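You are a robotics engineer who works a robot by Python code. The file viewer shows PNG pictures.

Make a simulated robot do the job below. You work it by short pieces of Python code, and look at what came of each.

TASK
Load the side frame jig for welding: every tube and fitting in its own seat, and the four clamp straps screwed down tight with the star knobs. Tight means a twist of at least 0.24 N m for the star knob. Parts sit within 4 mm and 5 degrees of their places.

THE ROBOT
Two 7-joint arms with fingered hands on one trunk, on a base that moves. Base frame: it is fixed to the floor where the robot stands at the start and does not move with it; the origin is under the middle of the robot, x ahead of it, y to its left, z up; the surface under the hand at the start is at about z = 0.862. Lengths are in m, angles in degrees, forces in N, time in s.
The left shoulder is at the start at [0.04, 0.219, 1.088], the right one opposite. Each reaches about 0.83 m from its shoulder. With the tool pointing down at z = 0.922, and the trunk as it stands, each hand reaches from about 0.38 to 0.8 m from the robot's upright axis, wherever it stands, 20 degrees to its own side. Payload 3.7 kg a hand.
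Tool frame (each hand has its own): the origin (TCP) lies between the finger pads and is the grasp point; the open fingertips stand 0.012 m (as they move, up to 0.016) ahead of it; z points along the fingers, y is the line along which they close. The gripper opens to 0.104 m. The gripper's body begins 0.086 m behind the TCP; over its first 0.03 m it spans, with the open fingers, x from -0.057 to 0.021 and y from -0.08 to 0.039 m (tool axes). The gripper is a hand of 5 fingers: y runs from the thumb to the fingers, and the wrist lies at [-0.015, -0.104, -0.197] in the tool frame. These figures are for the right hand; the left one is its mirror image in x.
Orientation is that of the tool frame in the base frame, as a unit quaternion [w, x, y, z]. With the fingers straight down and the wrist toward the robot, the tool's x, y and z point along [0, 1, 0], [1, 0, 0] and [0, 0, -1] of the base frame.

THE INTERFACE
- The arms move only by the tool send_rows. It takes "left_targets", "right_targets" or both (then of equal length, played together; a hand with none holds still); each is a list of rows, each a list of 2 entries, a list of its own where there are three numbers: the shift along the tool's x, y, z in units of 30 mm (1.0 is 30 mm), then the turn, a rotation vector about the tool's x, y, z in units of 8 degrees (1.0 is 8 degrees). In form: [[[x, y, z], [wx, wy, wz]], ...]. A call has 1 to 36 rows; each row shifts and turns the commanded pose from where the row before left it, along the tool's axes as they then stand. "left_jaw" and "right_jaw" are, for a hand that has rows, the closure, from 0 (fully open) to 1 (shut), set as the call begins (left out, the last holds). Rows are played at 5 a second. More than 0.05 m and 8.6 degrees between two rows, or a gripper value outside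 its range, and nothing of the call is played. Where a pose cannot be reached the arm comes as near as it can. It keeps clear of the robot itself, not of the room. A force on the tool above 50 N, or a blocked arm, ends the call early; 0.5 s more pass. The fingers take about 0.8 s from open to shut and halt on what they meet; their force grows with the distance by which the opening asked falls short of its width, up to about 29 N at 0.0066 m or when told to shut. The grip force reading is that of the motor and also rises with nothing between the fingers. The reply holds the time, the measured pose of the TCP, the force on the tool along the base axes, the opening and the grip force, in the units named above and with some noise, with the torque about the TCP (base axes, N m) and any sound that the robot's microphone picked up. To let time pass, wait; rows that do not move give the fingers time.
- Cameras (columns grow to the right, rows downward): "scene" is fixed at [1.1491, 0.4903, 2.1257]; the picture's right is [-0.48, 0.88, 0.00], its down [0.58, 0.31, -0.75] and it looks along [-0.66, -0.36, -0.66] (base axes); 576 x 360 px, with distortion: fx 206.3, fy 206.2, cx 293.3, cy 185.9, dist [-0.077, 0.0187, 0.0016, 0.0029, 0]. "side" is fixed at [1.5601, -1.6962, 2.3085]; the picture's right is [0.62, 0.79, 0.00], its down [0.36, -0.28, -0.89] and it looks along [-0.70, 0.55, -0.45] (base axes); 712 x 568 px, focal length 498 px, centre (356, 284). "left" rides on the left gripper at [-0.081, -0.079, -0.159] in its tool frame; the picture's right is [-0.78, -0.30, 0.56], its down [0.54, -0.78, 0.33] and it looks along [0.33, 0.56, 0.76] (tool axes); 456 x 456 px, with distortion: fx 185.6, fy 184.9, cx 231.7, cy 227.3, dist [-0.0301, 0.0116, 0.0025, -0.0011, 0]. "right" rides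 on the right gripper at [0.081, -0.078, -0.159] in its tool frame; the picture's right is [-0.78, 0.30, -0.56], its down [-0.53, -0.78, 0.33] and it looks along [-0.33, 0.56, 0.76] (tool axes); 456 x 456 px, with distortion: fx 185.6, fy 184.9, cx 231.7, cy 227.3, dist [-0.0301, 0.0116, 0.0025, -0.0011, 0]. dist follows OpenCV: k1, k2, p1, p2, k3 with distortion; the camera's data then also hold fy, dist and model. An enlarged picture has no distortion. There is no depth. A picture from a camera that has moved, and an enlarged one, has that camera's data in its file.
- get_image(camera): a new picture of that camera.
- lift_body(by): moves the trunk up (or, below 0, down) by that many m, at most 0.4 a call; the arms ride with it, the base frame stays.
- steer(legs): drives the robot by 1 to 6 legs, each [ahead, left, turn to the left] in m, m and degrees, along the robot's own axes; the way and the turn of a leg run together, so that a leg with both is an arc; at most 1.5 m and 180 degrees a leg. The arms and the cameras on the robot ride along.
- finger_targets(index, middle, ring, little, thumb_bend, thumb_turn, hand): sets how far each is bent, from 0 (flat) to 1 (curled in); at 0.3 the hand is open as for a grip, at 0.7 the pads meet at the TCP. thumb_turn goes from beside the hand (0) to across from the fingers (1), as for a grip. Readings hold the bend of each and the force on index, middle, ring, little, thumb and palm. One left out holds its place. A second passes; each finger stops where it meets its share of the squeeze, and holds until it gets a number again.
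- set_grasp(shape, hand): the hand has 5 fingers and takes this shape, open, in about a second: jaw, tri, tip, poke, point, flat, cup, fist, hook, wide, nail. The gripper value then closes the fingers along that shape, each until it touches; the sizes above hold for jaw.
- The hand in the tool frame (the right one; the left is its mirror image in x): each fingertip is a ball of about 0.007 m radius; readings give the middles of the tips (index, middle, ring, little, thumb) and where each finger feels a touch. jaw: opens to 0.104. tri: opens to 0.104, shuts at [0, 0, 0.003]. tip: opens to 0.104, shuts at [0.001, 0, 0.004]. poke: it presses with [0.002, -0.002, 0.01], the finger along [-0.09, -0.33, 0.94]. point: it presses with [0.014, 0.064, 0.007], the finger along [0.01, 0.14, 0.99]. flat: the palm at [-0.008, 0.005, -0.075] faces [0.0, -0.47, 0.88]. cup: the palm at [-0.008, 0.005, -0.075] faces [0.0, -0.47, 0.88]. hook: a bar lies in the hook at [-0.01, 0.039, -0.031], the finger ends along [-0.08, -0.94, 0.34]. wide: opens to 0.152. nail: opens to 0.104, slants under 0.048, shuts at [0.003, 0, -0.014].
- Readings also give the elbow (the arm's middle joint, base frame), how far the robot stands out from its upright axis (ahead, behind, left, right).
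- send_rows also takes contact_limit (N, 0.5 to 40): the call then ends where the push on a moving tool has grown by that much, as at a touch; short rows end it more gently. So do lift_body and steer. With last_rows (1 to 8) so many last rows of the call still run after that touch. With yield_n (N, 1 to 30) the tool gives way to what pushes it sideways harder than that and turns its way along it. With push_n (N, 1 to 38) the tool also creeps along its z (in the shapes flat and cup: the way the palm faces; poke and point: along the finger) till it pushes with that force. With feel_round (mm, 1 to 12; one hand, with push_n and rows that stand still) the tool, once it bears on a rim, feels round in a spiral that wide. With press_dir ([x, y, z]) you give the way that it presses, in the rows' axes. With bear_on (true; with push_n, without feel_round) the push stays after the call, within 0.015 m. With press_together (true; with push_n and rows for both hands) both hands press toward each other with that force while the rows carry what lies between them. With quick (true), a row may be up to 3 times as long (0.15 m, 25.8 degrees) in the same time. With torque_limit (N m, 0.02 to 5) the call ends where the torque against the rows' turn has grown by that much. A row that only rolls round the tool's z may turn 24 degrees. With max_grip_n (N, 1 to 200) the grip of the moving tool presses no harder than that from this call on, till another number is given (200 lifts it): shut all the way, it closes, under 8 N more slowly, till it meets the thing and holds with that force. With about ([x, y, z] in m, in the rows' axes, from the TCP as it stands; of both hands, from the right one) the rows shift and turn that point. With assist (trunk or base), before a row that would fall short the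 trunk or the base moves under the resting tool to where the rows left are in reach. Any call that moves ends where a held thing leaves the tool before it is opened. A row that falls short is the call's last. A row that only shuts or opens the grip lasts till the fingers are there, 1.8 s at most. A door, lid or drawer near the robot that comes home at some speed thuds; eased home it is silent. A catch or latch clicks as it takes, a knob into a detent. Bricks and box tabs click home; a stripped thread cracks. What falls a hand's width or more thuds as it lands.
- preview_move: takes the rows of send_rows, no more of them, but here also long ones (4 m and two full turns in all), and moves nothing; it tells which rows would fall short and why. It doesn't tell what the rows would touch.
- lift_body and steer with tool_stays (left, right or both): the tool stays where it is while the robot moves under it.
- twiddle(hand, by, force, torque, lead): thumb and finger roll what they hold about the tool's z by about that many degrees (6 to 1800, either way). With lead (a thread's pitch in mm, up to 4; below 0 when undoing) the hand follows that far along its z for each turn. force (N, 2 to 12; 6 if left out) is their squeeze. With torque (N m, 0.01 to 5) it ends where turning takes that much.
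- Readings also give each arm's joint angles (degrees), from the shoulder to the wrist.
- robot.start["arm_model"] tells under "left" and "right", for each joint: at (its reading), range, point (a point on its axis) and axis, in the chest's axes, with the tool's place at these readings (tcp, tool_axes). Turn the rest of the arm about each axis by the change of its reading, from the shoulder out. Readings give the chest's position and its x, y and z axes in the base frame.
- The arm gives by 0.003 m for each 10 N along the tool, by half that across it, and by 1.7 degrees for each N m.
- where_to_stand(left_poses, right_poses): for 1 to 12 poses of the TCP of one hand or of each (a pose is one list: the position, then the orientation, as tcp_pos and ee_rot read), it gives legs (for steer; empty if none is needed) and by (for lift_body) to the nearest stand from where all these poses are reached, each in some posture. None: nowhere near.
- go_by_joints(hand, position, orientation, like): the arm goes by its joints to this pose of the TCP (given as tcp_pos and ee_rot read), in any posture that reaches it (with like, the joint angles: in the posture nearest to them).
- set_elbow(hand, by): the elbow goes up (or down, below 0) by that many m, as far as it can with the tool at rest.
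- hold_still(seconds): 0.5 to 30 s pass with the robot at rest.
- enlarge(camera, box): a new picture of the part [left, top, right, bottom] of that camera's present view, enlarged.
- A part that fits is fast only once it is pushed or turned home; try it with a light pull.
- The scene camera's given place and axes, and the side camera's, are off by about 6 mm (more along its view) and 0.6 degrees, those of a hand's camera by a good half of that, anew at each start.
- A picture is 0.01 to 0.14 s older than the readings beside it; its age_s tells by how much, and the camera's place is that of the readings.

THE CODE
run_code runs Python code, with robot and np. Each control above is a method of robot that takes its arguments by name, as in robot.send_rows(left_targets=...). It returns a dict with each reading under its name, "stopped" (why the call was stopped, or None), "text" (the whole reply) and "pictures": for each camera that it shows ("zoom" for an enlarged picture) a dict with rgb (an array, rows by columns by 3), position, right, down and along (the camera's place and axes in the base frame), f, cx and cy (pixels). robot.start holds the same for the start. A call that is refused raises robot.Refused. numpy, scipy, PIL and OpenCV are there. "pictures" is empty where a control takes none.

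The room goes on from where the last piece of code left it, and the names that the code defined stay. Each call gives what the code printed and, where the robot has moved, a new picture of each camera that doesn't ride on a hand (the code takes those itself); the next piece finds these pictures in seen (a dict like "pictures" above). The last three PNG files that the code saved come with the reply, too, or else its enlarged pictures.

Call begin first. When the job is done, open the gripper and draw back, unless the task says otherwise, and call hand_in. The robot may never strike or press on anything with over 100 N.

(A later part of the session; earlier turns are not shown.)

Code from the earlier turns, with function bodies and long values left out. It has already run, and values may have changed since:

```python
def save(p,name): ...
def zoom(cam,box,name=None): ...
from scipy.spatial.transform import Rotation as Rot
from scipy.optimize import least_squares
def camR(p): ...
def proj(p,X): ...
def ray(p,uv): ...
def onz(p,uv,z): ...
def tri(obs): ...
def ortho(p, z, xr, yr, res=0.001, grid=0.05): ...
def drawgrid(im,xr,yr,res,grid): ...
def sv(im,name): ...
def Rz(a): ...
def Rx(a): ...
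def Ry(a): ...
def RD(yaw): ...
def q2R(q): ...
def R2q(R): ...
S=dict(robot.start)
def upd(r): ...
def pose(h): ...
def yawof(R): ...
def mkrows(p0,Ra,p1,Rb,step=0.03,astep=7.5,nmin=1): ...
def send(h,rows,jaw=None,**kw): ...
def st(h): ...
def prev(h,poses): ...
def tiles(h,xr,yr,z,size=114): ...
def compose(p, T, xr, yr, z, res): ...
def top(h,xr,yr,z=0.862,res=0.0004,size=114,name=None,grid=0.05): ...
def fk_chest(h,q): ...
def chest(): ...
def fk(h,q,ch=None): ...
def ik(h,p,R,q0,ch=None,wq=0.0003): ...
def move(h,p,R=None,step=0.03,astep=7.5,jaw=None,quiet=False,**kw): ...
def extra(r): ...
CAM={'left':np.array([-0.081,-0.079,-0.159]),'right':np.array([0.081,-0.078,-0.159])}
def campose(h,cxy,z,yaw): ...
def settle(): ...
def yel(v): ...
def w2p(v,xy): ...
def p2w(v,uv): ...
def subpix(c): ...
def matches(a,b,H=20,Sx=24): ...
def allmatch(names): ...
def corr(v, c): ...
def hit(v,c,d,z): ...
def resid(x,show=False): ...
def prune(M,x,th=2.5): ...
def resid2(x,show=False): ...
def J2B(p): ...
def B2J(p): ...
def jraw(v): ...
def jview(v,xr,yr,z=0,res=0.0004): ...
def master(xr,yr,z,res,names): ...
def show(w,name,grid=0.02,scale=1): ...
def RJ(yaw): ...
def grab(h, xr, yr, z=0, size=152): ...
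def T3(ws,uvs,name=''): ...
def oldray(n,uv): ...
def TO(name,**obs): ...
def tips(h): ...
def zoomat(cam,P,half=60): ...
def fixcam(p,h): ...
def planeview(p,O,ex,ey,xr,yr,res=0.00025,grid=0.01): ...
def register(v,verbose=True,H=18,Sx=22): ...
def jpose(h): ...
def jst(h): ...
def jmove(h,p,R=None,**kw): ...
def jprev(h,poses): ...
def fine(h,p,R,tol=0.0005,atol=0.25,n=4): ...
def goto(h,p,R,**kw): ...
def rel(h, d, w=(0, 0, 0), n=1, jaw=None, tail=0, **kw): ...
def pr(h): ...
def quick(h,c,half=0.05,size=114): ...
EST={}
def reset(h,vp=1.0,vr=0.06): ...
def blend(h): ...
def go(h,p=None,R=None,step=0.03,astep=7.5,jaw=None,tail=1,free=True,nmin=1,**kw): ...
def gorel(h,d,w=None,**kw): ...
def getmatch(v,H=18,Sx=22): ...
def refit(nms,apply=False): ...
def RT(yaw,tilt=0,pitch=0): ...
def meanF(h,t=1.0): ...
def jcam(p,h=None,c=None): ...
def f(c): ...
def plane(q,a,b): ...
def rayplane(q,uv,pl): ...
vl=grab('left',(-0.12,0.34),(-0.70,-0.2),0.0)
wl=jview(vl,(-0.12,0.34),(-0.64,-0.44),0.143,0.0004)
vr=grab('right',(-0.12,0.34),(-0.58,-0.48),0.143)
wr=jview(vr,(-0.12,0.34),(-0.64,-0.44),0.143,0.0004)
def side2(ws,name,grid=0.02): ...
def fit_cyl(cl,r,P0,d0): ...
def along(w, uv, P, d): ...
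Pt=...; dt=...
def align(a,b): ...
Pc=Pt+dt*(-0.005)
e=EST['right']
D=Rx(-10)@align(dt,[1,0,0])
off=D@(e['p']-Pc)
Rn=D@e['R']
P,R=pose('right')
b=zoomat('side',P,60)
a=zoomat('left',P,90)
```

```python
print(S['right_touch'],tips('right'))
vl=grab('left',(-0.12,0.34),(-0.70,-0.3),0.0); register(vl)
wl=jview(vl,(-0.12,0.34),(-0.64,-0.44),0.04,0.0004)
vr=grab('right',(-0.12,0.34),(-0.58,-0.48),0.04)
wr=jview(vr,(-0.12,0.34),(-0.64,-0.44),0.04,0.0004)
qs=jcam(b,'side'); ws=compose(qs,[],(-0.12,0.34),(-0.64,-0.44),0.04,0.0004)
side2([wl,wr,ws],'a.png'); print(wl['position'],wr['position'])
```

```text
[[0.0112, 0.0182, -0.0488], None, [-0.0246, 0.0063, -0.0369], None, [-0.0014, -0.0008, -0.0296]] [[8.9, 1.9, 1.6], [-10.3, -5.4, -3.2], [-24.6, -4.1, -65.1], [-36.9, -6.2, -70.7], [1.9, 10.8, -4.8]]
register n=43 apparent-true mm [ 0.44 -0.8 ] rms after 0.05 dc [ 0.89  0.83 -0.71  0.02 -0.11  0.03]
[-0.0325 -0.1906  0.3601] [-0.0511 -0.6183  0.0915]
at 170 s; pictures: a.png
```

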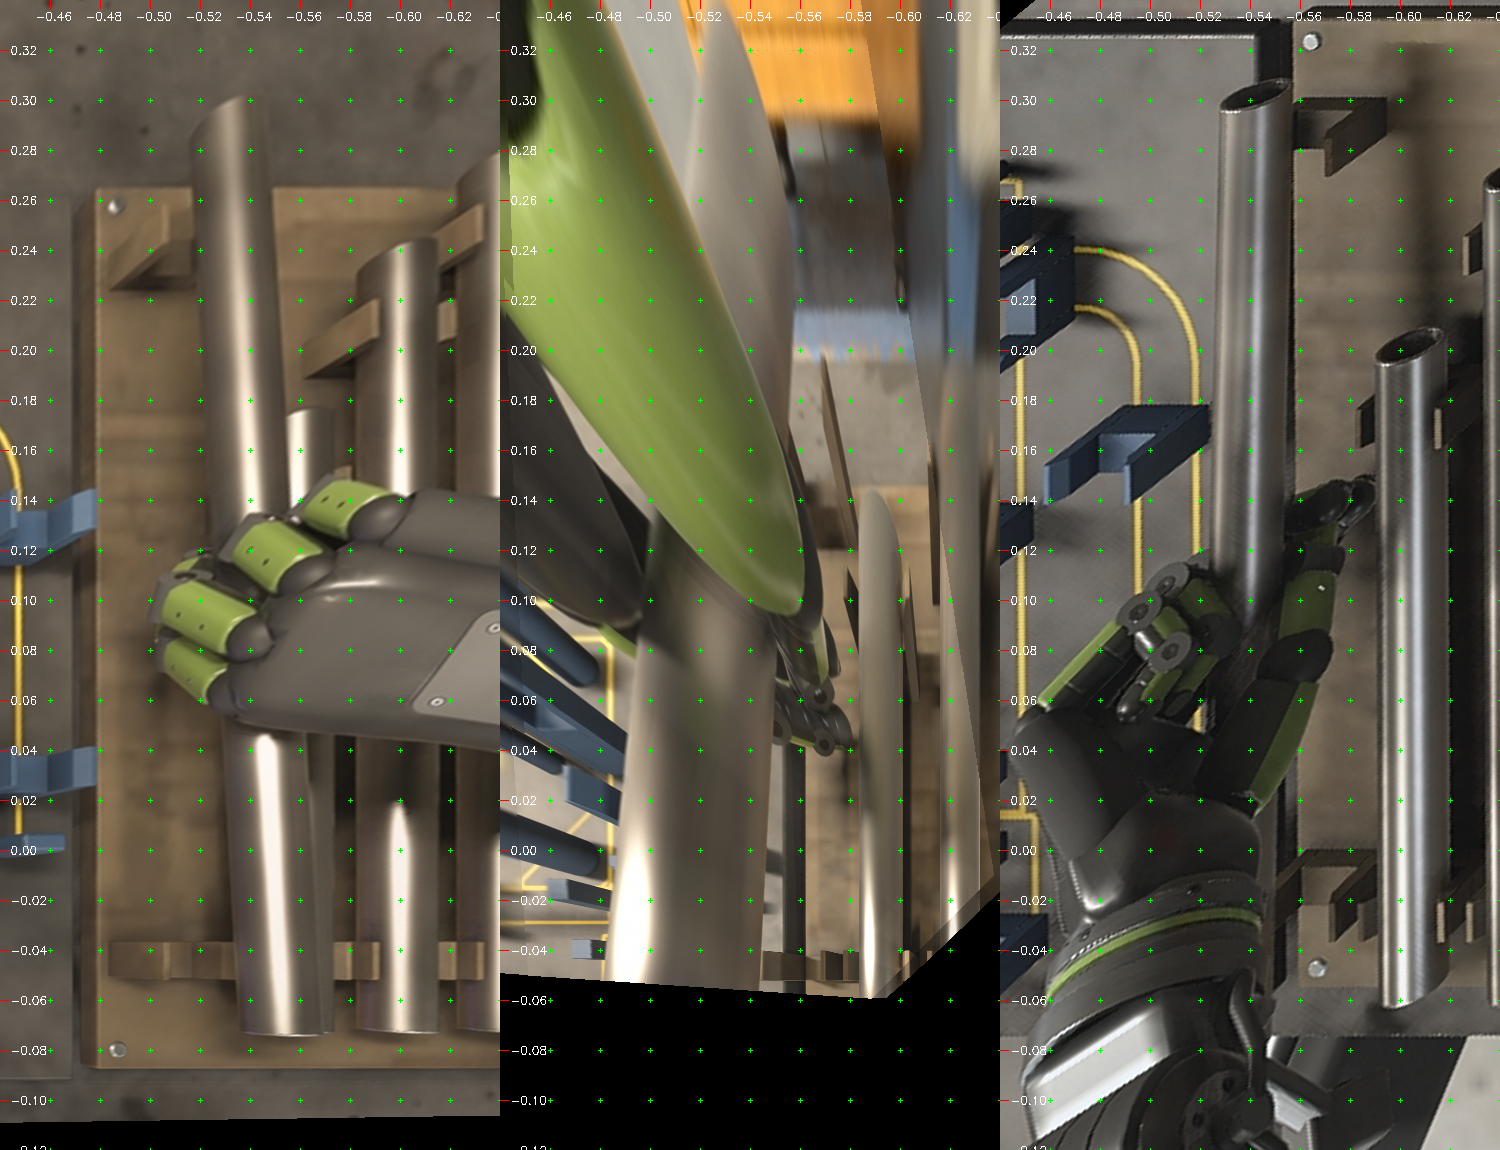

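```python
Pt,dt=fit_cyl([(wl,[(192,140),(205,450),(226,780),(241,1020),(270,110),(284,400),(309,780),(333,1020)]),(wr,[(150,530),(130,750),(108,960),(272,680),(262,960)]),(ws,[(221,130),(212,520),(291,100),(284,470)])],0.011,[0.1,-0.54,0.043],[1,0,0])
gorel('right',[0,0.002,0.003],step=0.003,free=False)
for j in (0.95,0.90):
    go('right',jaw=j,tail=3); jst('right'); print(S['right_touch'],tips('right'))
P,R=pose('right'); b=zoomat('side',P,60); sv(b['rgb'],'b.png')
a=zoomat('left',P,90); sv(a['rgb'],'a.png')
```

```text
axis P [ 100.  -539.2   43.4] d [ 0.9988  0.0082 -0.0477] res [-0.8  0.7  0.4  0.2  0.3 -0.9 -0.8  1.3  0.5 -0.1 -0.3 -1.7 -0.1 -0.4 -1.8 -1.   0.7]
right t=173 J [ 118.4 -548.1   19.3] yaw 94.7 z [ 0.668 -0.122 -0.734] F [1.0, 0.0, -2.3] T [-0.03, -0.02, -0.01] open 0.0041 grip 0.1 ff [0.2, 0.0, 2.6, 0.1, 1.5, 0.1] stop: None
[None, None, [-0.0262, 0.002, -0.0412], None, [-0.0021, -0.0008, -0.0278]] [[10.4, 2.8, 2.0], [-10.1, -3.6, -3.7], [-24.6, -4.1, -65.1], [-36.9, -6.2, -70.7], [2.8, 9.8, -6.1]]
right t=175 J [ 118.4 -548.1   19.3] yaw 94.7 z [ 0.668 -0.122 -0.734] F [0.2, -1.4, -3.3] T [0.02, -0.06, 0.02] open 0.0068 grip 0.0 ff [0.0, 0.0, 0.0, 0.1, 1.0, 0.1] stop: None
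[None, None, None, None, [-0.0028, -0.0034, -0.0269]] [[10.1, 3.2, 1.3], [-10.2, -3.7, -4.9], [-24.6, -4.1, -65.1], [-36.9, -6.2, -70.7], [2.4, 7.3, -5.4]]
at 175 s; pictures: scene, side, b.png, a.png
```

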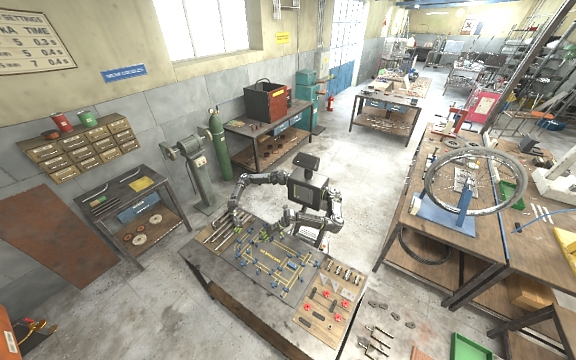

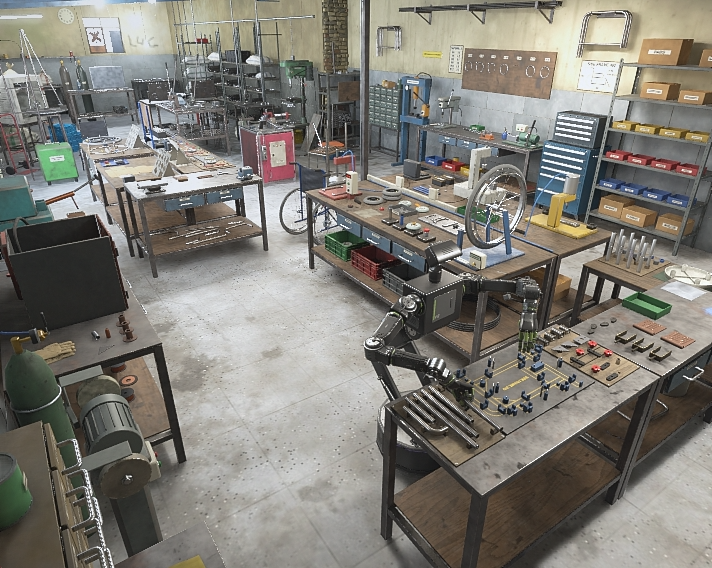

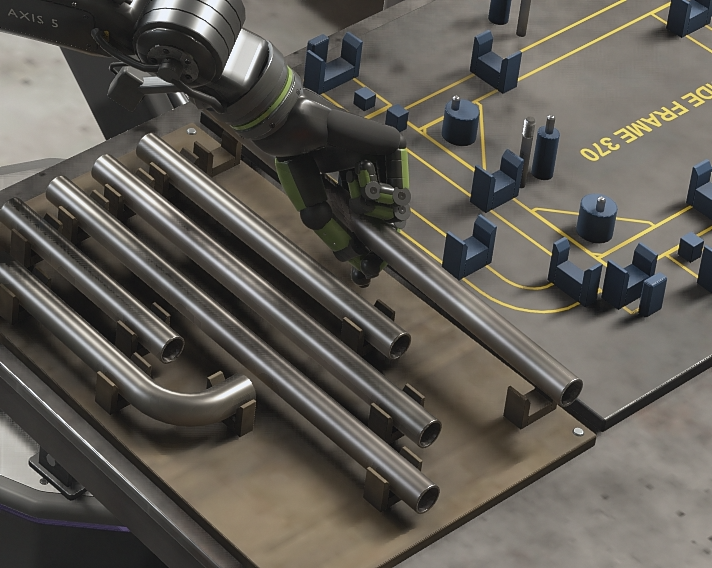

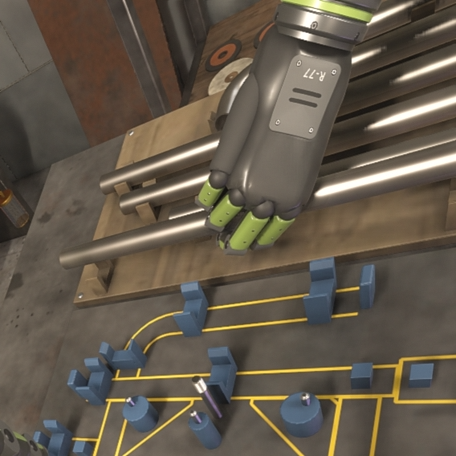

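```python
for j in (0.86,0.82):
    go('right',jaw=j,tail=4); jst('right'); print(S['right_touch'] if 'right_touch' in S else None,tips('right'),meanF('right',0.5))
P,R=pose('right'); b=zoomat('side',P,60); sv(b['rgb'],'b.png')
a=zoomat('left',P,90); sv(a['rgb'],'a.png')
```

```text
right t=177 J [ 119.7 -542.9   18.9] yaw 94.9 z [ 0.671 -0.112 -0.733] F [0.1, 8.1, -1.4] T [0.03, 0.0, 0.01] open 0.0135 grip 0.0 ff [4.0, 6.0, 0.0, 0.0, 0.2, 0.0] stop: None
[[0.0094, 0.0133, 0.0048], [-0.0094, 0.0141, 0.0053], None, None, None] [[8.5, 15.2, 4.7], [-8.3, 18.6, 4.6], [-25.7, -7.3, -54.0], [-36.4, -7.4, -61.8], [-0.1, -16.5, 4.2]] [ 1.81  9.09 -1.58]
right t=180 J [ 118.9 -541.3   18.6] yaw 95.1 z [ 0.668 -0.11  -0.736] F [1.1, 1.9, 0.7] T [0.03, 0.01, -0.04] open 0.0191 grip 0.0 ff [4.1, 0.2, 0.1, 0.1, 0.3, 0.0] stop: None
[[0.0101, 0.0135, 0.007], None, None, None, None] [[8.8, 16.4, 4.4], [-8.9, 19.4, 5.1], [-24.9, -6.9, -62.3], [-35.8, -6.3, -67.2], [-0.3, -16.8, 2.7]] [0.4  1.85 0.85]
at 181 s; pictures: scene, side, b.png, a.png
```

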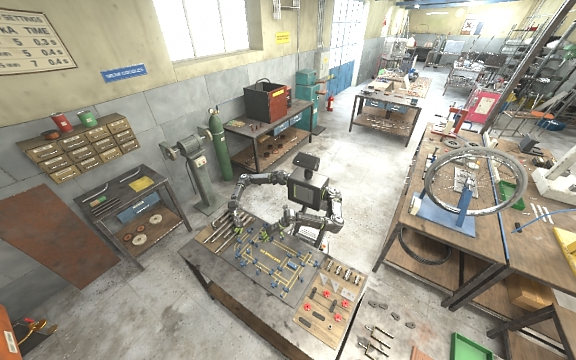

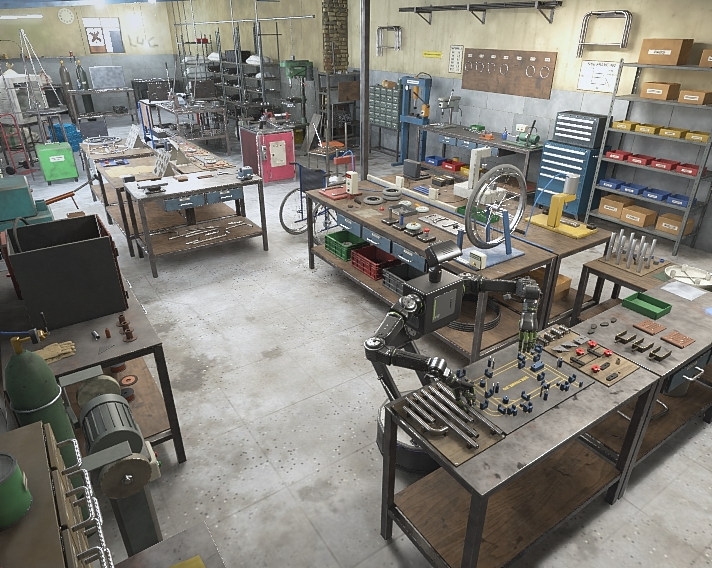

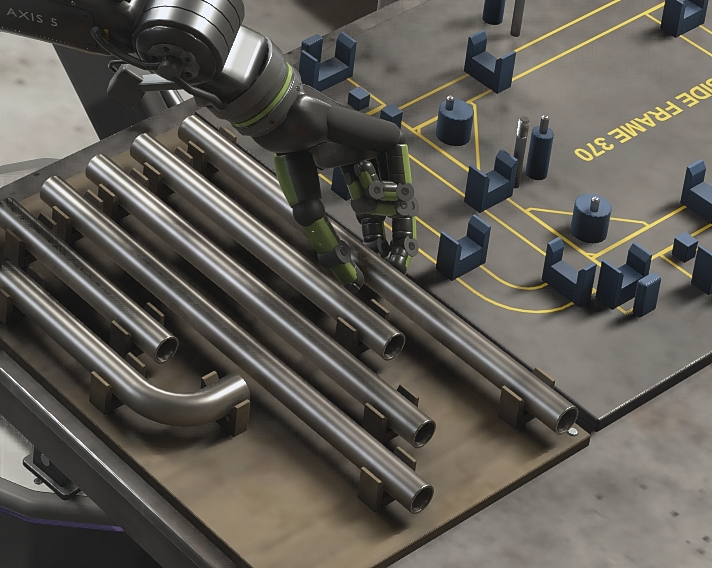

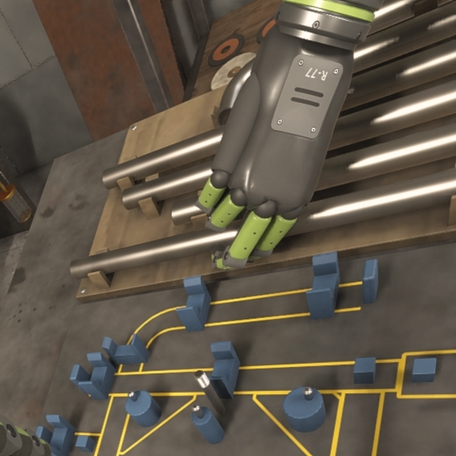

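```python
gorel('right',[0,0.006,0.002],jaw=0.73,tail=3,free=False); jst('right')
gorel('right',[0,0,0.05],step=0.005,contact_limit=4); jst('right')
reset('right')
go('right',[0.1003,-0.5392,0.075],RD(90)); jst('right')
v=grab('right',(-0.1,0.3),(-0.65,-0.33)); register(v); 
w=jview(v,(-0.10,0.32),(-0.66,-0.46),0.018,0.0004)
vl=grab('left',(-0.12,0.34),(-0.70,-0.3),0.0); register(vl)
wl=jview(vl,(-0.10,0.32),(-0.66,-0.46),0.018,0.0004); side2([wl,w],'a.png'); print(wl['position'],w['position'])
```

```text
right t=182 J [ 118.7 -543.3   20.9] yaw 95.1 z [ 0.668 -0.11  -0.736] F [-0.6, 0.7, -0.4] T [0.0, 0.02, 0.02] open 0.0277 grip 0.0 ff [0.0, 0.0, 0.0, 0.0, 0.9, 0.0] stop: None
right t=185 J [ 117.1 -542.6   70.9] yaw 95.1 z [ 0.668 -0.11  -0.736] F [0.4, 0.6, -0.2] T [0.01, 0.01, 0.02] open 0.0281 grip 0.0 ff [0.0, 0.1, 0.0, 0.1, 0.0, 0.0] stop: None
right t=186 J [ 101.6 -539.    76.2] yaw 89.9 z [-0.004 -0.002 -1.   ] F [-0.6, -0.3, 0.2] T [0.0, 0.0, 0.0] open 0.0281 grip 0.0 ff [0.0, 0.0, 0.0, 0.0, 0.0, 0.0] stop: None
register n=49 apparent-true mm [ 0.38 -0.57] rms after 0.07 dc [-0.15  0.15 -0.58  0.06 -0.01  0.01]
register n=43 apparent-true mm [ 0.43 -0.94] rms after 0.07 dc [ 0.89  0.93 -0.77  0.01 -0.12  0.03]
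[-0.0322 -0.1903  0.3603] [ 0.0179 -0.6179  0.2361]
at 186 s; pictures: scene, side, a.png
```

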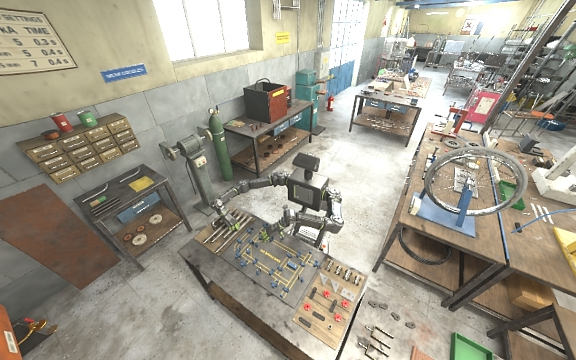

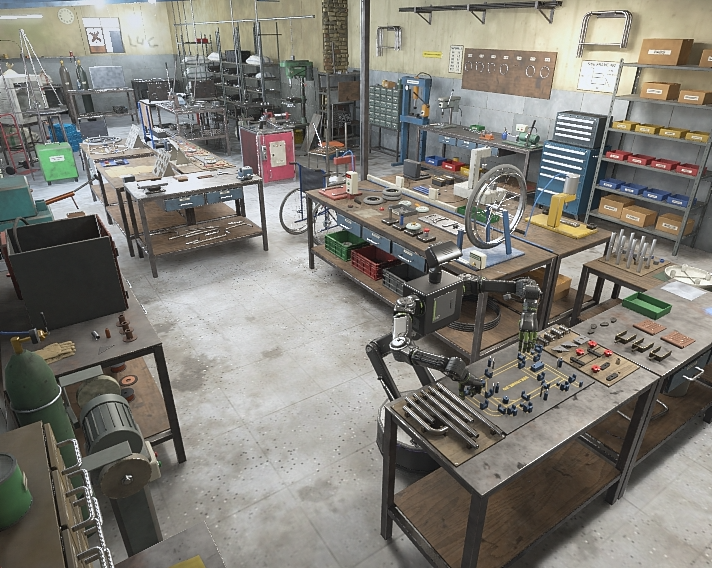

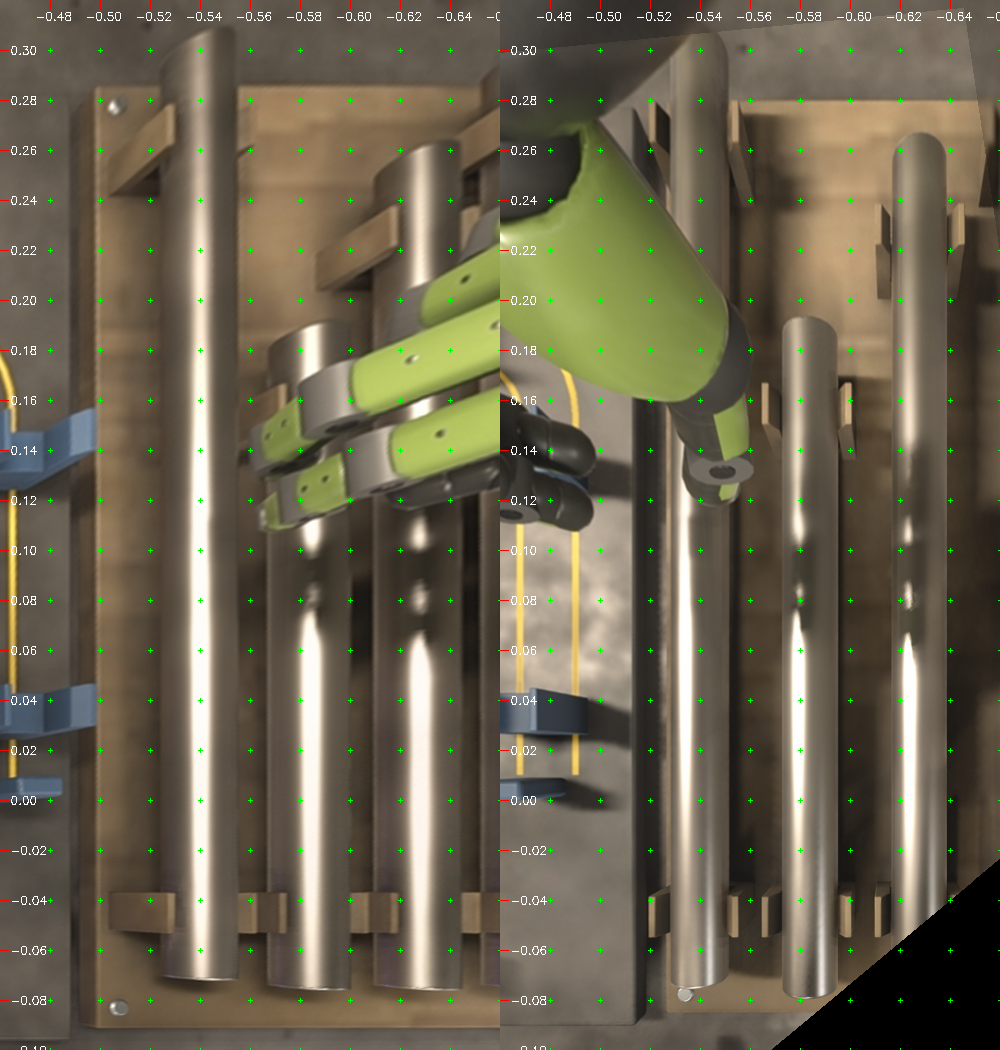

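```python
def touch(h): 
    return [None if t is None else (np.array(t)*1e3).round(1).tolist() for t in S.get(h+'_touch',[None]*5)]
_upd=upd
def upd(r):
    if 'left_tcp_pos' in r:
        for h in('left','right'): S.pop(h+'_touch',None)
    S.update({k:v for k,v in r.items() if k!='pictures'}); return r
def hs(h):
    jst(h); t=tips(h); c=touch(h); print('   tips',[t[i] for i in (0,1,4)],'touch',c)
go('right',[0.1138,-0.539,0.045],RD(90),step=0.01,jaw=0.70)
ok=go('right',[0.1138,-0.539,0.0208],RD(90),step=0.004,contact_limit=4); hs('right')
go('right',jaw=1,tail=3,max_grip_n=10); hs('right')
gorel('right',[0,0,0.006],step=0.002,free=False); print(meanF('right')); hs('right')
```

```text
right t=189 J [ 114.3 -538.6   20.6] yaw 89.9 z [ 0.006  0.004 -1.   ] F [-0.3, 0.2, 0.3] T [-0.01, 0.03, 0.01] open 0.031 grip 0.0 ff [0.1, 0.1, 0.0, 0.0, 0.5, 0.1] stop: None
   tips [[8.4, 22.5, 3.7], [-8.9, 23.1, 4.1], [-0.2, -23.7, 3.6]] touch [None, None, None, None, [-0.4, -34.7, -3.9]]
right t=192 J [ 114.8 -538.2   20.4] yaw 89.9 z [ 0.006  0.004 -1.   ] F [0.5, 0.1, 0.7] T [0.01, 0.02, -0.01] open 0.0172 grip 9.7 ff [4.9, 4.2, 0.0, 0.0, 9.3, 0.0] stop: None
   tips [[9.2, 15.0, 4.9], [-8.9, 14.8, 4.5], [0.3, -17.5, 2.9]] touch [[8.7, 10.3, 3.4], [-8.6, 10.0, 3.0], None, None, [-0.1, -11.6, 2.1]]
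[ 0.02  0.28 -2.66]
right t=194 J [ 113.5 -539.    29. ] yaw 89.9 z [ 0.006  0.002 -1.   ] F [-0.9, 0.1, -2.9] T [0.03, 0.01, 0.01] open 0.017 grip 10.0 ff [5.1, 4.2, 0.0, 0.1, 9.2, 0.0] stop: None
   tips [[9.2, 15.0, 4.9], [-8.9, 14.8, 4.5], [0.3, -17.5, 2.9]] touch [[8.5, 9.9, 4.0], [-8.1, 10.3, 3.1], None, None, [-0.5, -12.4, 2.4]]
at 194 s; pictures: scene, side
```

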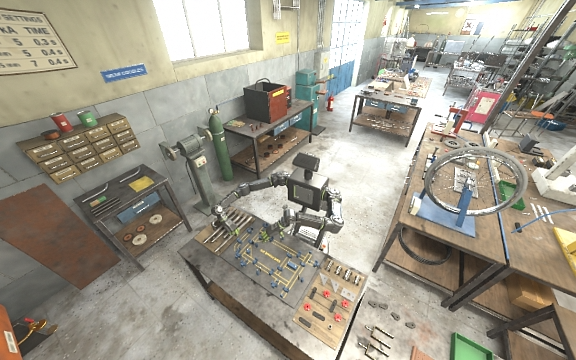

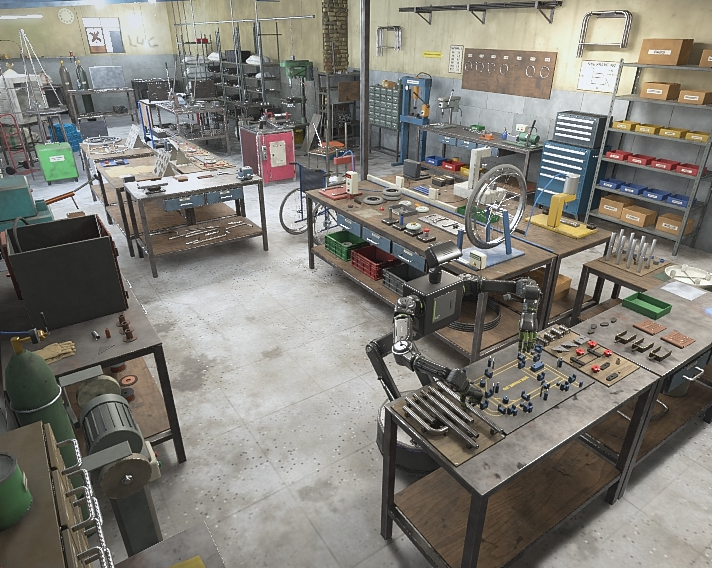

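```python
for i in range(3): print(meanF('right',3)); hs('right')
vl=grab('left',(-0.12,0.34),(-0.70,-0.3),0.0); register(vl)
wl=jview(vl,(-0.10,0.32),(-0.66,-0.46),0.026,0.0004)
v=grab('right',(-0.1,0.3),(-0.65,-0.33)); register(v); 
w=jview(v,(-0.10,0.32),(-0.66,-0.46),0.026,0.0004); side2([wl,w],'a.png')
```

```text
[ 0.01  0.13 -2.61]
right t=197 J [ 113.5 -539.    29. ] yaw 89.9 z [ 0.006  0.002 -1.   ] F [0.2, -0.4, -2.0] T [0.01, -0.02, 0.01] open 0.0171 grip 9.8 ff [5.6, 4.3, 0.0, 0.0, 9.7, 0.0] stop: None
   tips [[9.6, 13.6, 4.6], [-8.9, 14.8, 4.5], [-0.7, -17.5, 1.9]] touch [[8.7, 10.6, 2.3], [-9.2, 9.8, 3.3], None, None, [0.2, -11.3, 1.5]]
[-0.01  0.06 -2.79]
right t=200 J [ 113.5 -539.    29. ] yaw 89.9 z [ 0.006  0.002 -1.   ] F [-0.5, -0.2, -2.6] T [0.03, 0.0, 0.01] open 0.0171 grip 10.4 ff [5.6, 4.2, 0.0, 0.0, 9.7, 0.0] stop: None
   tips [[9.6, 13.6, 4.6], [-8.9, 14.8, 4.5], [0.9, -17.1, 3.8]] touch [[8.6, 10.3, 3.9], [-8.4, 10.3, 3.4], None, None, [-0.1, -12.3, 2.4]]
[ 0.03 -0.05 -2.71]
right t=203 J [ 113.5 -539.    29. ] yaw 89.9 z [ 0.006  0.002 -1.   ] F [-0.4, 0.7, -1.6] T [0.04, 0.03, -0.02] open 0.017 grip 10.1 ff [5.8, 3.9, 0.0, 0.1, 9.5, 0.1] stop: None
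   tips [[8.1, 15.6, 4.3], [-8.9, 14.8, 4.5], [0.9, -17.1, 3.8]] touch [[8.0, 10.5, 3.1], [-8.7, 10.4, 3.4], None, None, [-0.3, -12.1, 1.8]]
register n=44 apparent-true mm [ 0.44 -0.85] rms after 0.05 dc [ 0.85  1.01 -0.78  0.03 -0.11  0.01]
register n=40 apparent-true mm [-1.21 -1.61] rms after 0.15 dc [ 0.53 -0.3  -1.28 -0.14  0.14 -0.1 ]
at 203 s; pictures: scene, side, a.png
```

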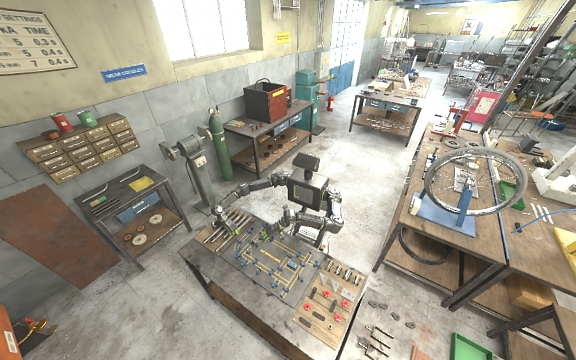

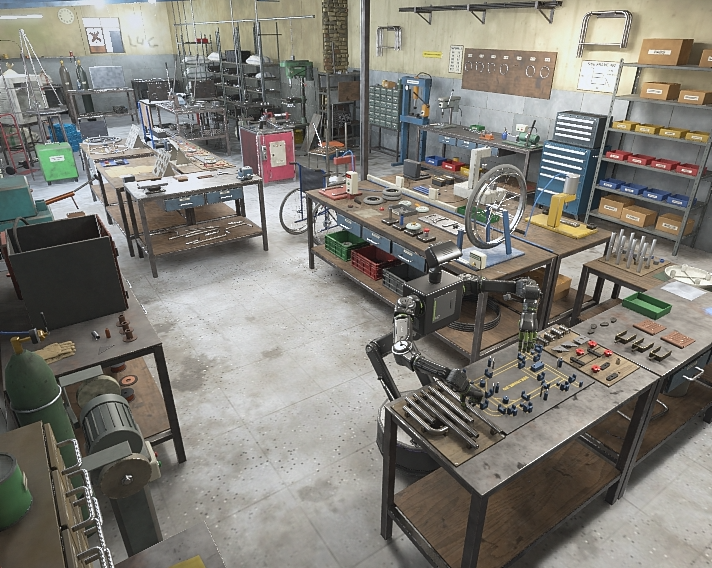

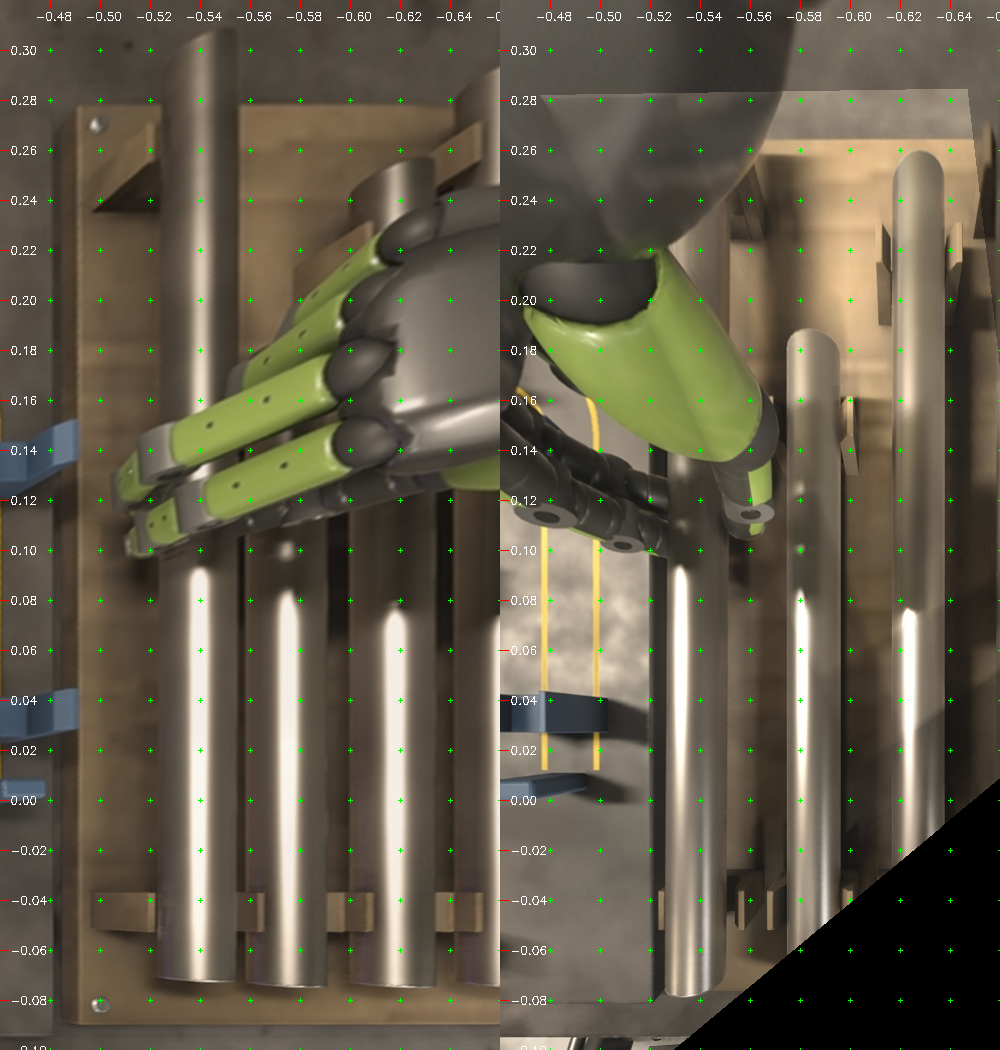

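```python
print(jprev('left',[([0.12,0.17,0.20],RD(-45))]))
print(jprev('right',[([0.11,-0.54,0.11],RD(90)),([0.0,-0.1975,0.11],RD(0)),([0.0,-0.1975,0.03],RD(0))]))
go('left',[0.12,0.17,0.20],RD(-45))
gorel('right',[0,0,0.085],step=0.012); hs('right')
go('right',[0.0,-0.1975,0.11],RD(0),step=0.015,astep=3); hs('right')
go('right',[0.0,-0.1975,0.085],RD(0),step=0.008); hs('right')
def two(xr,yr,z,name='a.png',hands=('left','right'),regs=None,res=0.0004,stack='h',size=152):
    ws=[]
    for h in hands:
        rx=(min(xr[0],-0.02),max(xr[1],0.22)) if regs is None else regs[0]; ry=yr if regs is None else regs[1]
        c=np.array([[x,y,zz] for x in xr for y in yr for zz in (z,)]); 
        o=jpose(h)[0]+jpose(h)[1]@CAM[h]; c0=o+(c-o)*(o[2]/(o[2]-z))
        v=grab(h,(min(rx[0],c0[:,0].min()),max(rx[1],c0[:,0].max())),(min(ry[0],c0[:,1].min()),max(ry[1],c0[:,1].max())),0,size); register(v)
        w=jview(v,xr,yr,z,res); w['v']=v; ws.append(w)
    L=[]
    for w in ws:
        im=w['rgb'].copy(); drawgrid(im,w['xr'],w['yr'],w['res'],0.02); L.append(im)
    sv(np.hstack(L) if stack=='h' else np.vstack(L),name); print([w['position'] for w in ws]); return ws
wl,wr=two((-0.08,0.08),(-0.42,0.03),0.0825,stack='v')
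```

```text
every row is in reach
every row is in reach
right t=209 J [ 112.8 -540.3  110.9] yaw 89.9 z [ 0.006  0.    -1.   ] F [-0.6, -0.3, -2.4] T [-0.02, -0.01, -0.03] open 0.0165 grip 10.0 ff [5.6, 4.1, 0.1, 0.1, 9.7, 0.0] stop: None
   tips [[7.1, 14.0, 4.2], [-8.9, 14.8, 4.5], [-0.7, -17.1, 3.7]] touch [[8.0, 10.1, 2.7], [-9.2, 9.9, 3.1], None, None, [-0.3, -12.2, 1.8]]
right t=216 J [   2.4 -196.6  110.1] yaw -0.2 z [ 0.    -0.003 -1.   ] F [0.6, -0.2, -2.4] T [-0.01, -0.03, -0.03] open 0.017 grip 10.0 ff [5.6, 4.1, 0.0, 0.1, 9.9, 0.0] stop: None
   tips [[7.1, 14.0, 4.2], [-7.6, 13.9, 4.1], [1.0, -18.1, 2.6]] touch [[7.9, 10.1, 2.4], [-8.1, 8.8, 1.6], None, None, [1.0, -12.3, 3.0]]
right t=217 J [   0.9 -197.7   85.2] yaw -0.4 z [ 0.003 -0.003 -1.   ] F [-0.1, -0.2, -2.8] T [-0.01, 0.02, -0.01] open 0.0167 grip 9.7 ff [4.6, 4.8, 0.0, 0.0, 9.5, 0.0] stop: None
   tips [[7.1, 14.0, 4.2], [-7.6, 13.9, 4.1], [-0.3, -17.6, 2.7]] touch [[7.9, 10.5, 2.2], [-7.9, 10.9, 1.5], None, None, [0.0, -11.4, 2.6]]
register n=77 apparent-true mm [-0.64 -1.37] rms after 0.06 dc [-0.13  2.21 -0.84  0.04 -0.13 -0.08]
register n=57 apparent-true mm [-0.14 -1.85] rms after 0.07 dc [-1.24 -0.61 -0.76  0.09 -0.02 -0.02]
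[array([0.0051, 0.1731, 0.3595]), array([-0.0783, -0.1115,  0.2455])]
at 217 s; pictures: scene, side, a.png
```

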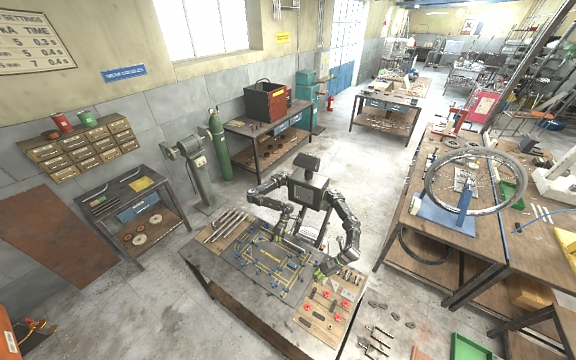

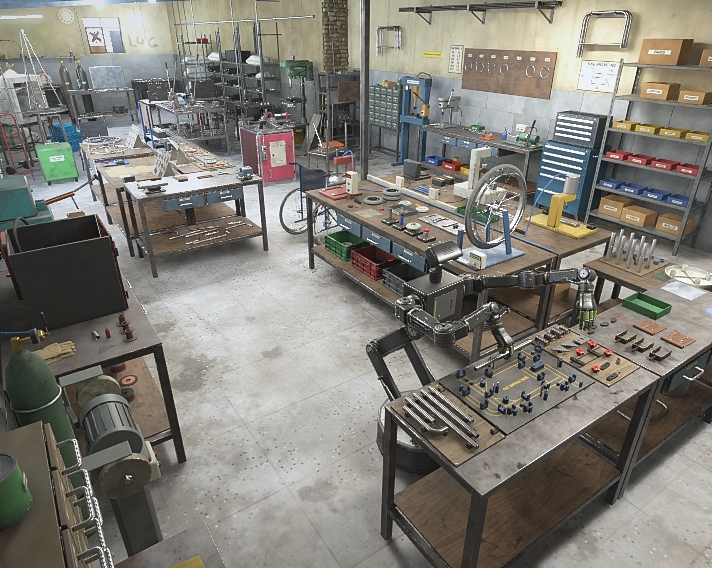

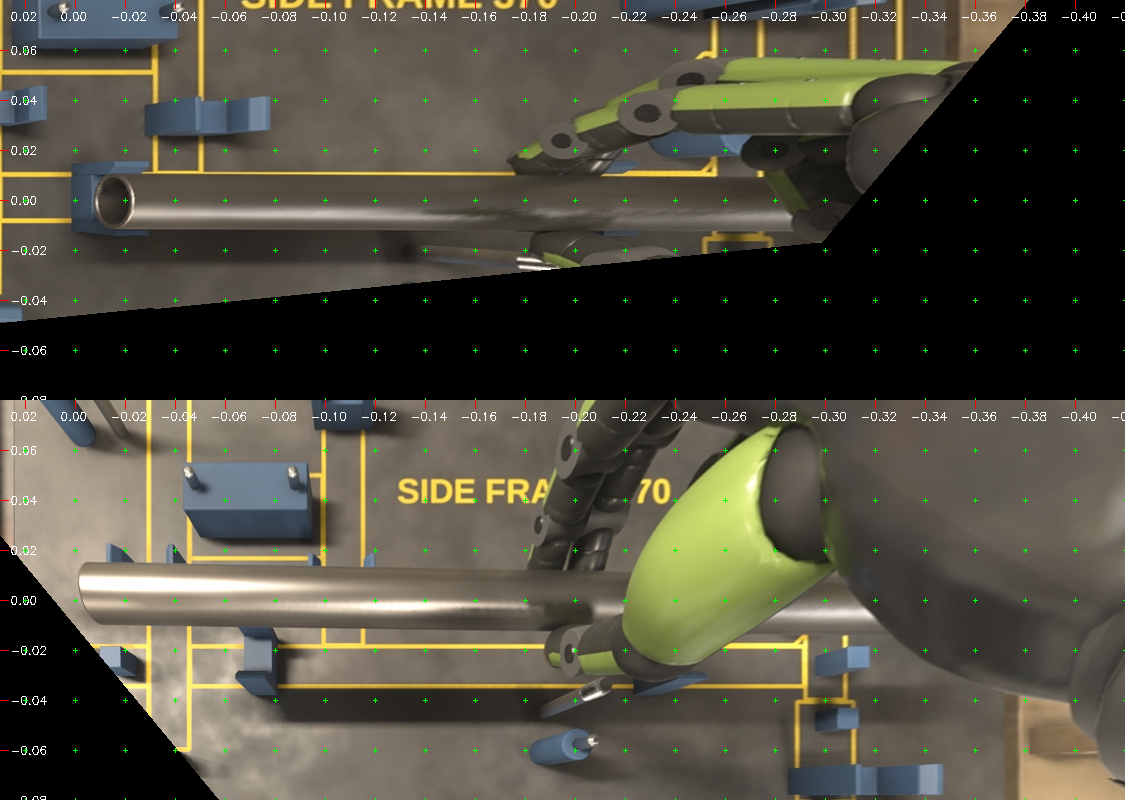

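```python
Pt,dt=fit_cyl([(wl,[(130,176),(130,228),(450,177.5),(450,230),(740,179),(740,231)]),(wr,[(90,162),(520,170),(100,224),(520,230),(850,235)])],0.011,[0,-0.1975,0.0825],[0,1,0])
E1=along(wl,(115,201.5),Pt,dt); print(E1,np.degrees(dt))
E2=along(wr,(90,193),Pt,dt); print(E2)
print(jpose('right')[0],EST['right']['p'])
```

```text
axis P [  -1.6 -197.5   84.4] d [0.0054 0.9998 0.0204] res [-0.9 -0.7 -0.8 -0.5 -0.7 -0.6 -0.1 -0.4 -0.5 -0.4 -0.2]
[-0.0006 -0.0121  0.0882] [ 0.3084 57.2831  1.1666]
[-0.0006 -0.0098  0.0882]
[ 0.0009 -0.1977  0.0852] [ 0.0004 -0.1976  0.0851]
at 217 s; pictures: none, as the robot has not moved
```

```python
def objmove(h,Pc,D,target):
    e=EST[h]; off=D@(e['p']-Pc); return np.array(target)+off,D@e['R'],off
Pc=E1-dt*0.185
p,Rn,off=objmove('right',Pc,align(dt,[0,1,0]),[0,-0.1975,0.055]); print(p,off)
go('right',p,Rn,step=0.006); hs('right')
ok=go('right',np.array([0,-0.1975,0.024])+off,step=0.003,contact_limit=3.5,free=False); hs('right'); print(meanF('right'),jpose('right')[0]-off)
wl,wr=two((-0.08,0.08),(-0.42,0.03),0.027,stack='v')
```

```text
[ 0.0019 -0.198   0.0557] [ 0.0019 -0.0005  0.0007]
right t=219 J [   1.3 -198.4   56.2] yaw 0.4 z [-0.004 -0.019 -1.   ] F [0.1, -0.3, -2.0] T [0.0, 0.02, 0.03] open 0.0167 grip 10.3 ff [4.6, 4.8, 0.0, 0.0, 9.5, 0.0] stop: None
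   tips [[7.1, 14.0, 4.2], [-7.6, 13.9, 4.1], [-0.3, -17.6, 2.7]] touch [[7.9, 10.6, 2.2], [-8.1, 10.2, 2.2], None, None, [-0.1, -11.8, 3.4]]
NOTE: stopped in row 12 (right hand): the force on the tool changed by as much as was asked; the commanded pose now lies on the row's line, as far along as the tool got
right t=221 J [   1.8 -197.1   28.3] yaw 0.3 z [ 0.001 -0.025 -1.   ] F [-0.7, -0.7, -2.3] T [0.02, 0.02, 0.0] open 0.0168 grip 10.1 ff [4.6, 4.2, 0.1, 0.1, 8.9, 0.0] stop: stopped in row 12 (right hand): the force on the tool changed by as much as was asked; the commanded pose now lies on the row's line, as far along as the tool got
   tips [[7.1, 14.0, 4.2], [-7.6, 13.9, 4.1], [-0.2, -17.4, 3.5]] touch [[8.2, 10.2, 2.0], [-7.8, 10.5, 2.4], None, None, [-0.4, -10.8, 0.8]]
[ 0.01 -0.05 -2.95] [-0.     -0.1968  0.028 ]
register n=78 apparent-true mm [-0.67 -1.36] rms after 0.06 dc [-0.09  2.21 -0.98  0.04 -0.14 -0.08]
register n=36 apparent-true mm [ 0.29 -0.8 ] rms after 0.06 dc [-0.53 -0.34  0.16  0.   -0.04 -0.  ]
[array([0.0049, 0.1732, 0.3596]), array([-0.0775, -0.1081,  0.1871])]
at 222 s; pictures: scene, side, a.png
```

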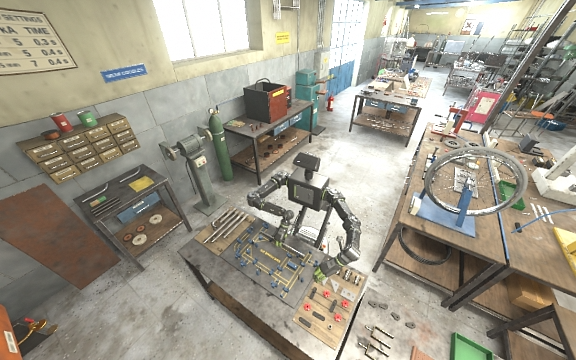

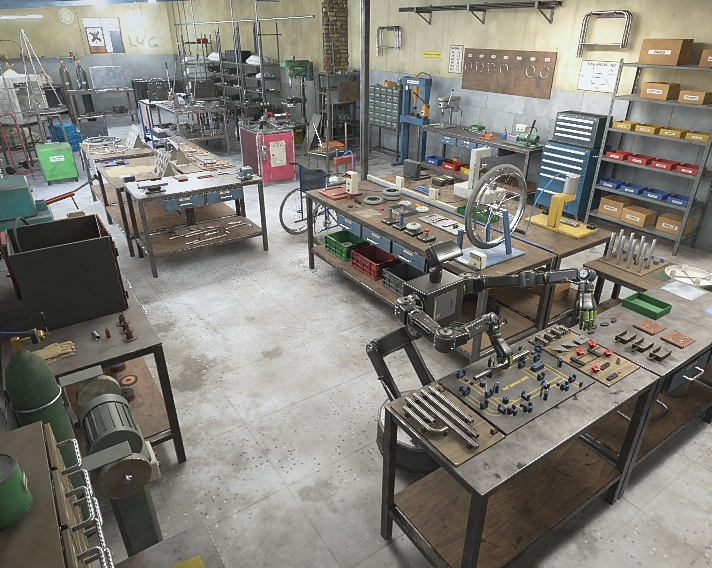

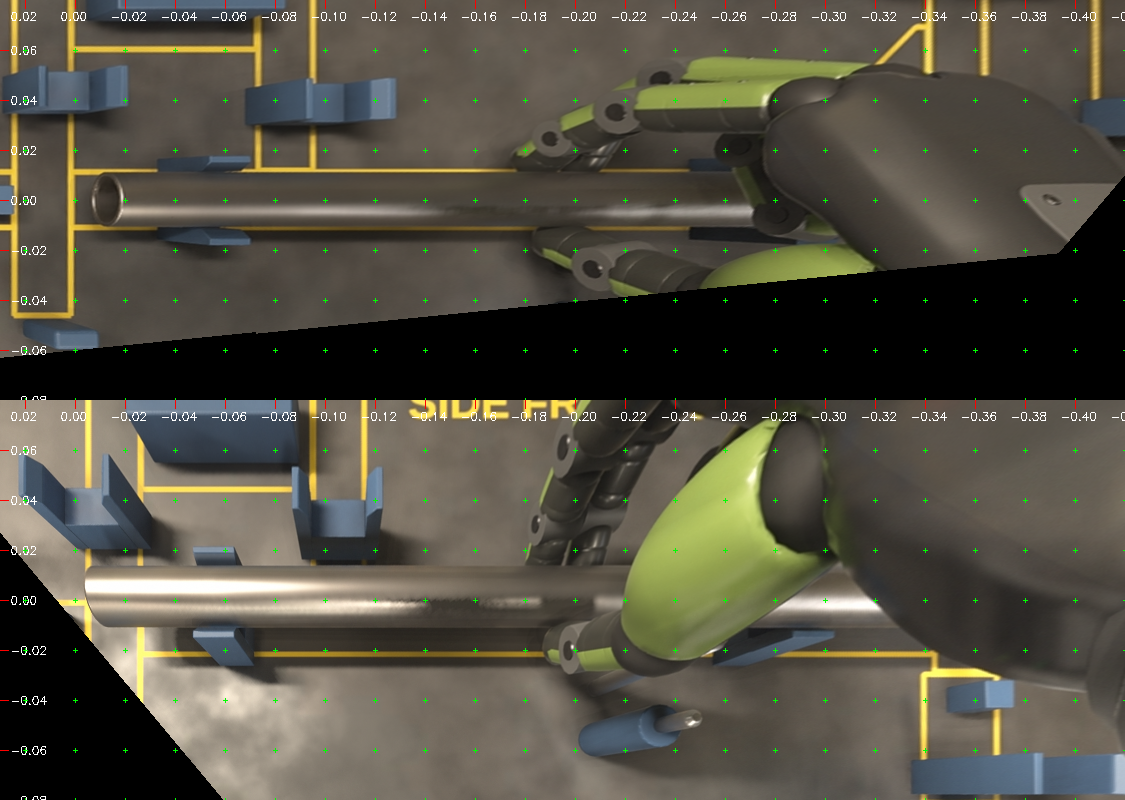

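```python
def setdown(h,W0=0.0,n=5,stepz=0.001):
    for i in range(n):
        F_=meanF(h,0.6)
        if F_[2]>W0-0.8: break
        gorel(h,[0,0,-stepz],free=False)
    print('setdown',i,F_); return F_
setdown('right'); hs('right')
go('right',jaw=0.70,tail=3); hs('right')
gorel('right',[0,0,0.04],step=0.005,contact_limit=3); gorel('right',[0,0,0.04]); hs('right')
wl,wr=two((-0.08,0.08),(-0.42,0.03),0.027,stack='v')
```

```text
setdown 2 [-0.17 -0.38 -0.62]
right t=225 J [   1.5 -198.3   27.1] yaw 0.3 z [ 0.001 -0.025 -1.   ] F [-0.6, -0.8, -1.7] T [-0.05, 0.0, -0.01] open 0.0168 grip 9.9 ff [4.4, 4.1, 0.0, 0.0, 8.1, 0.0] stop: None
   tips [[8.7, 14.0, 3.1], [-7.6, 13.9, 4.1], [-0.2, -17.4, 3.5]] touch [[9.6, 8.7, 1.9], [-8.0, 9.4, 2.2], None, None, [0.7, -12.1, 1.6]]
right t=227 J [   2.3 -197.3   26.6] yaw 0.3 z [ 0.001 -0.025 -1.   ] F [0.0, -0.3, 0.3] T [-0.02, -0.03, 0.01] open 0.032 grip 0.0 ff [0.1, 0.0, 0.0, 0.0, 0.0, 0.0] stop: None
   tips [[9.1, 21.3, 3.9], [-7.1, 22.4, 4.2], [0.6, -23.7, 2.7]] touch [None, None, None, None, None]
right t=230 J [   3.9 -198.   107.7] yaw 0.3 z [ 0.001 -0.028 -1.   ] F [-0.2, 0.1, 0.5] T [0.0, -0.01, -0.01] open 0.032 grip 0.0 ff [0.1, 0.0, 0.1, 0.0, 0.0, 0.0] stop: None
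   tips [[9.1, 21.3, 3.9], [-7.1, 22.4, 4.2], [0.6, -23.7, 2.7]] touch [None, None, None, None, None]
register n=81 apparent-true mm [-0.7  -1.31] rms after 0.05 dc [-0.05  2.17 -0.88  0.04 -0.14 -0.08]
register n=51 apparent-true mm [-0.47 -0.82] rms after 0.08 dc [-0.66 -0.86  0.32  0.    0.02 -0.03]
[array([0.0046, 0.1732, 0.3595]), array([-0.0771, -0.1084,  0.2653])]
at 230 s; pictures: scene, side, a.png
```

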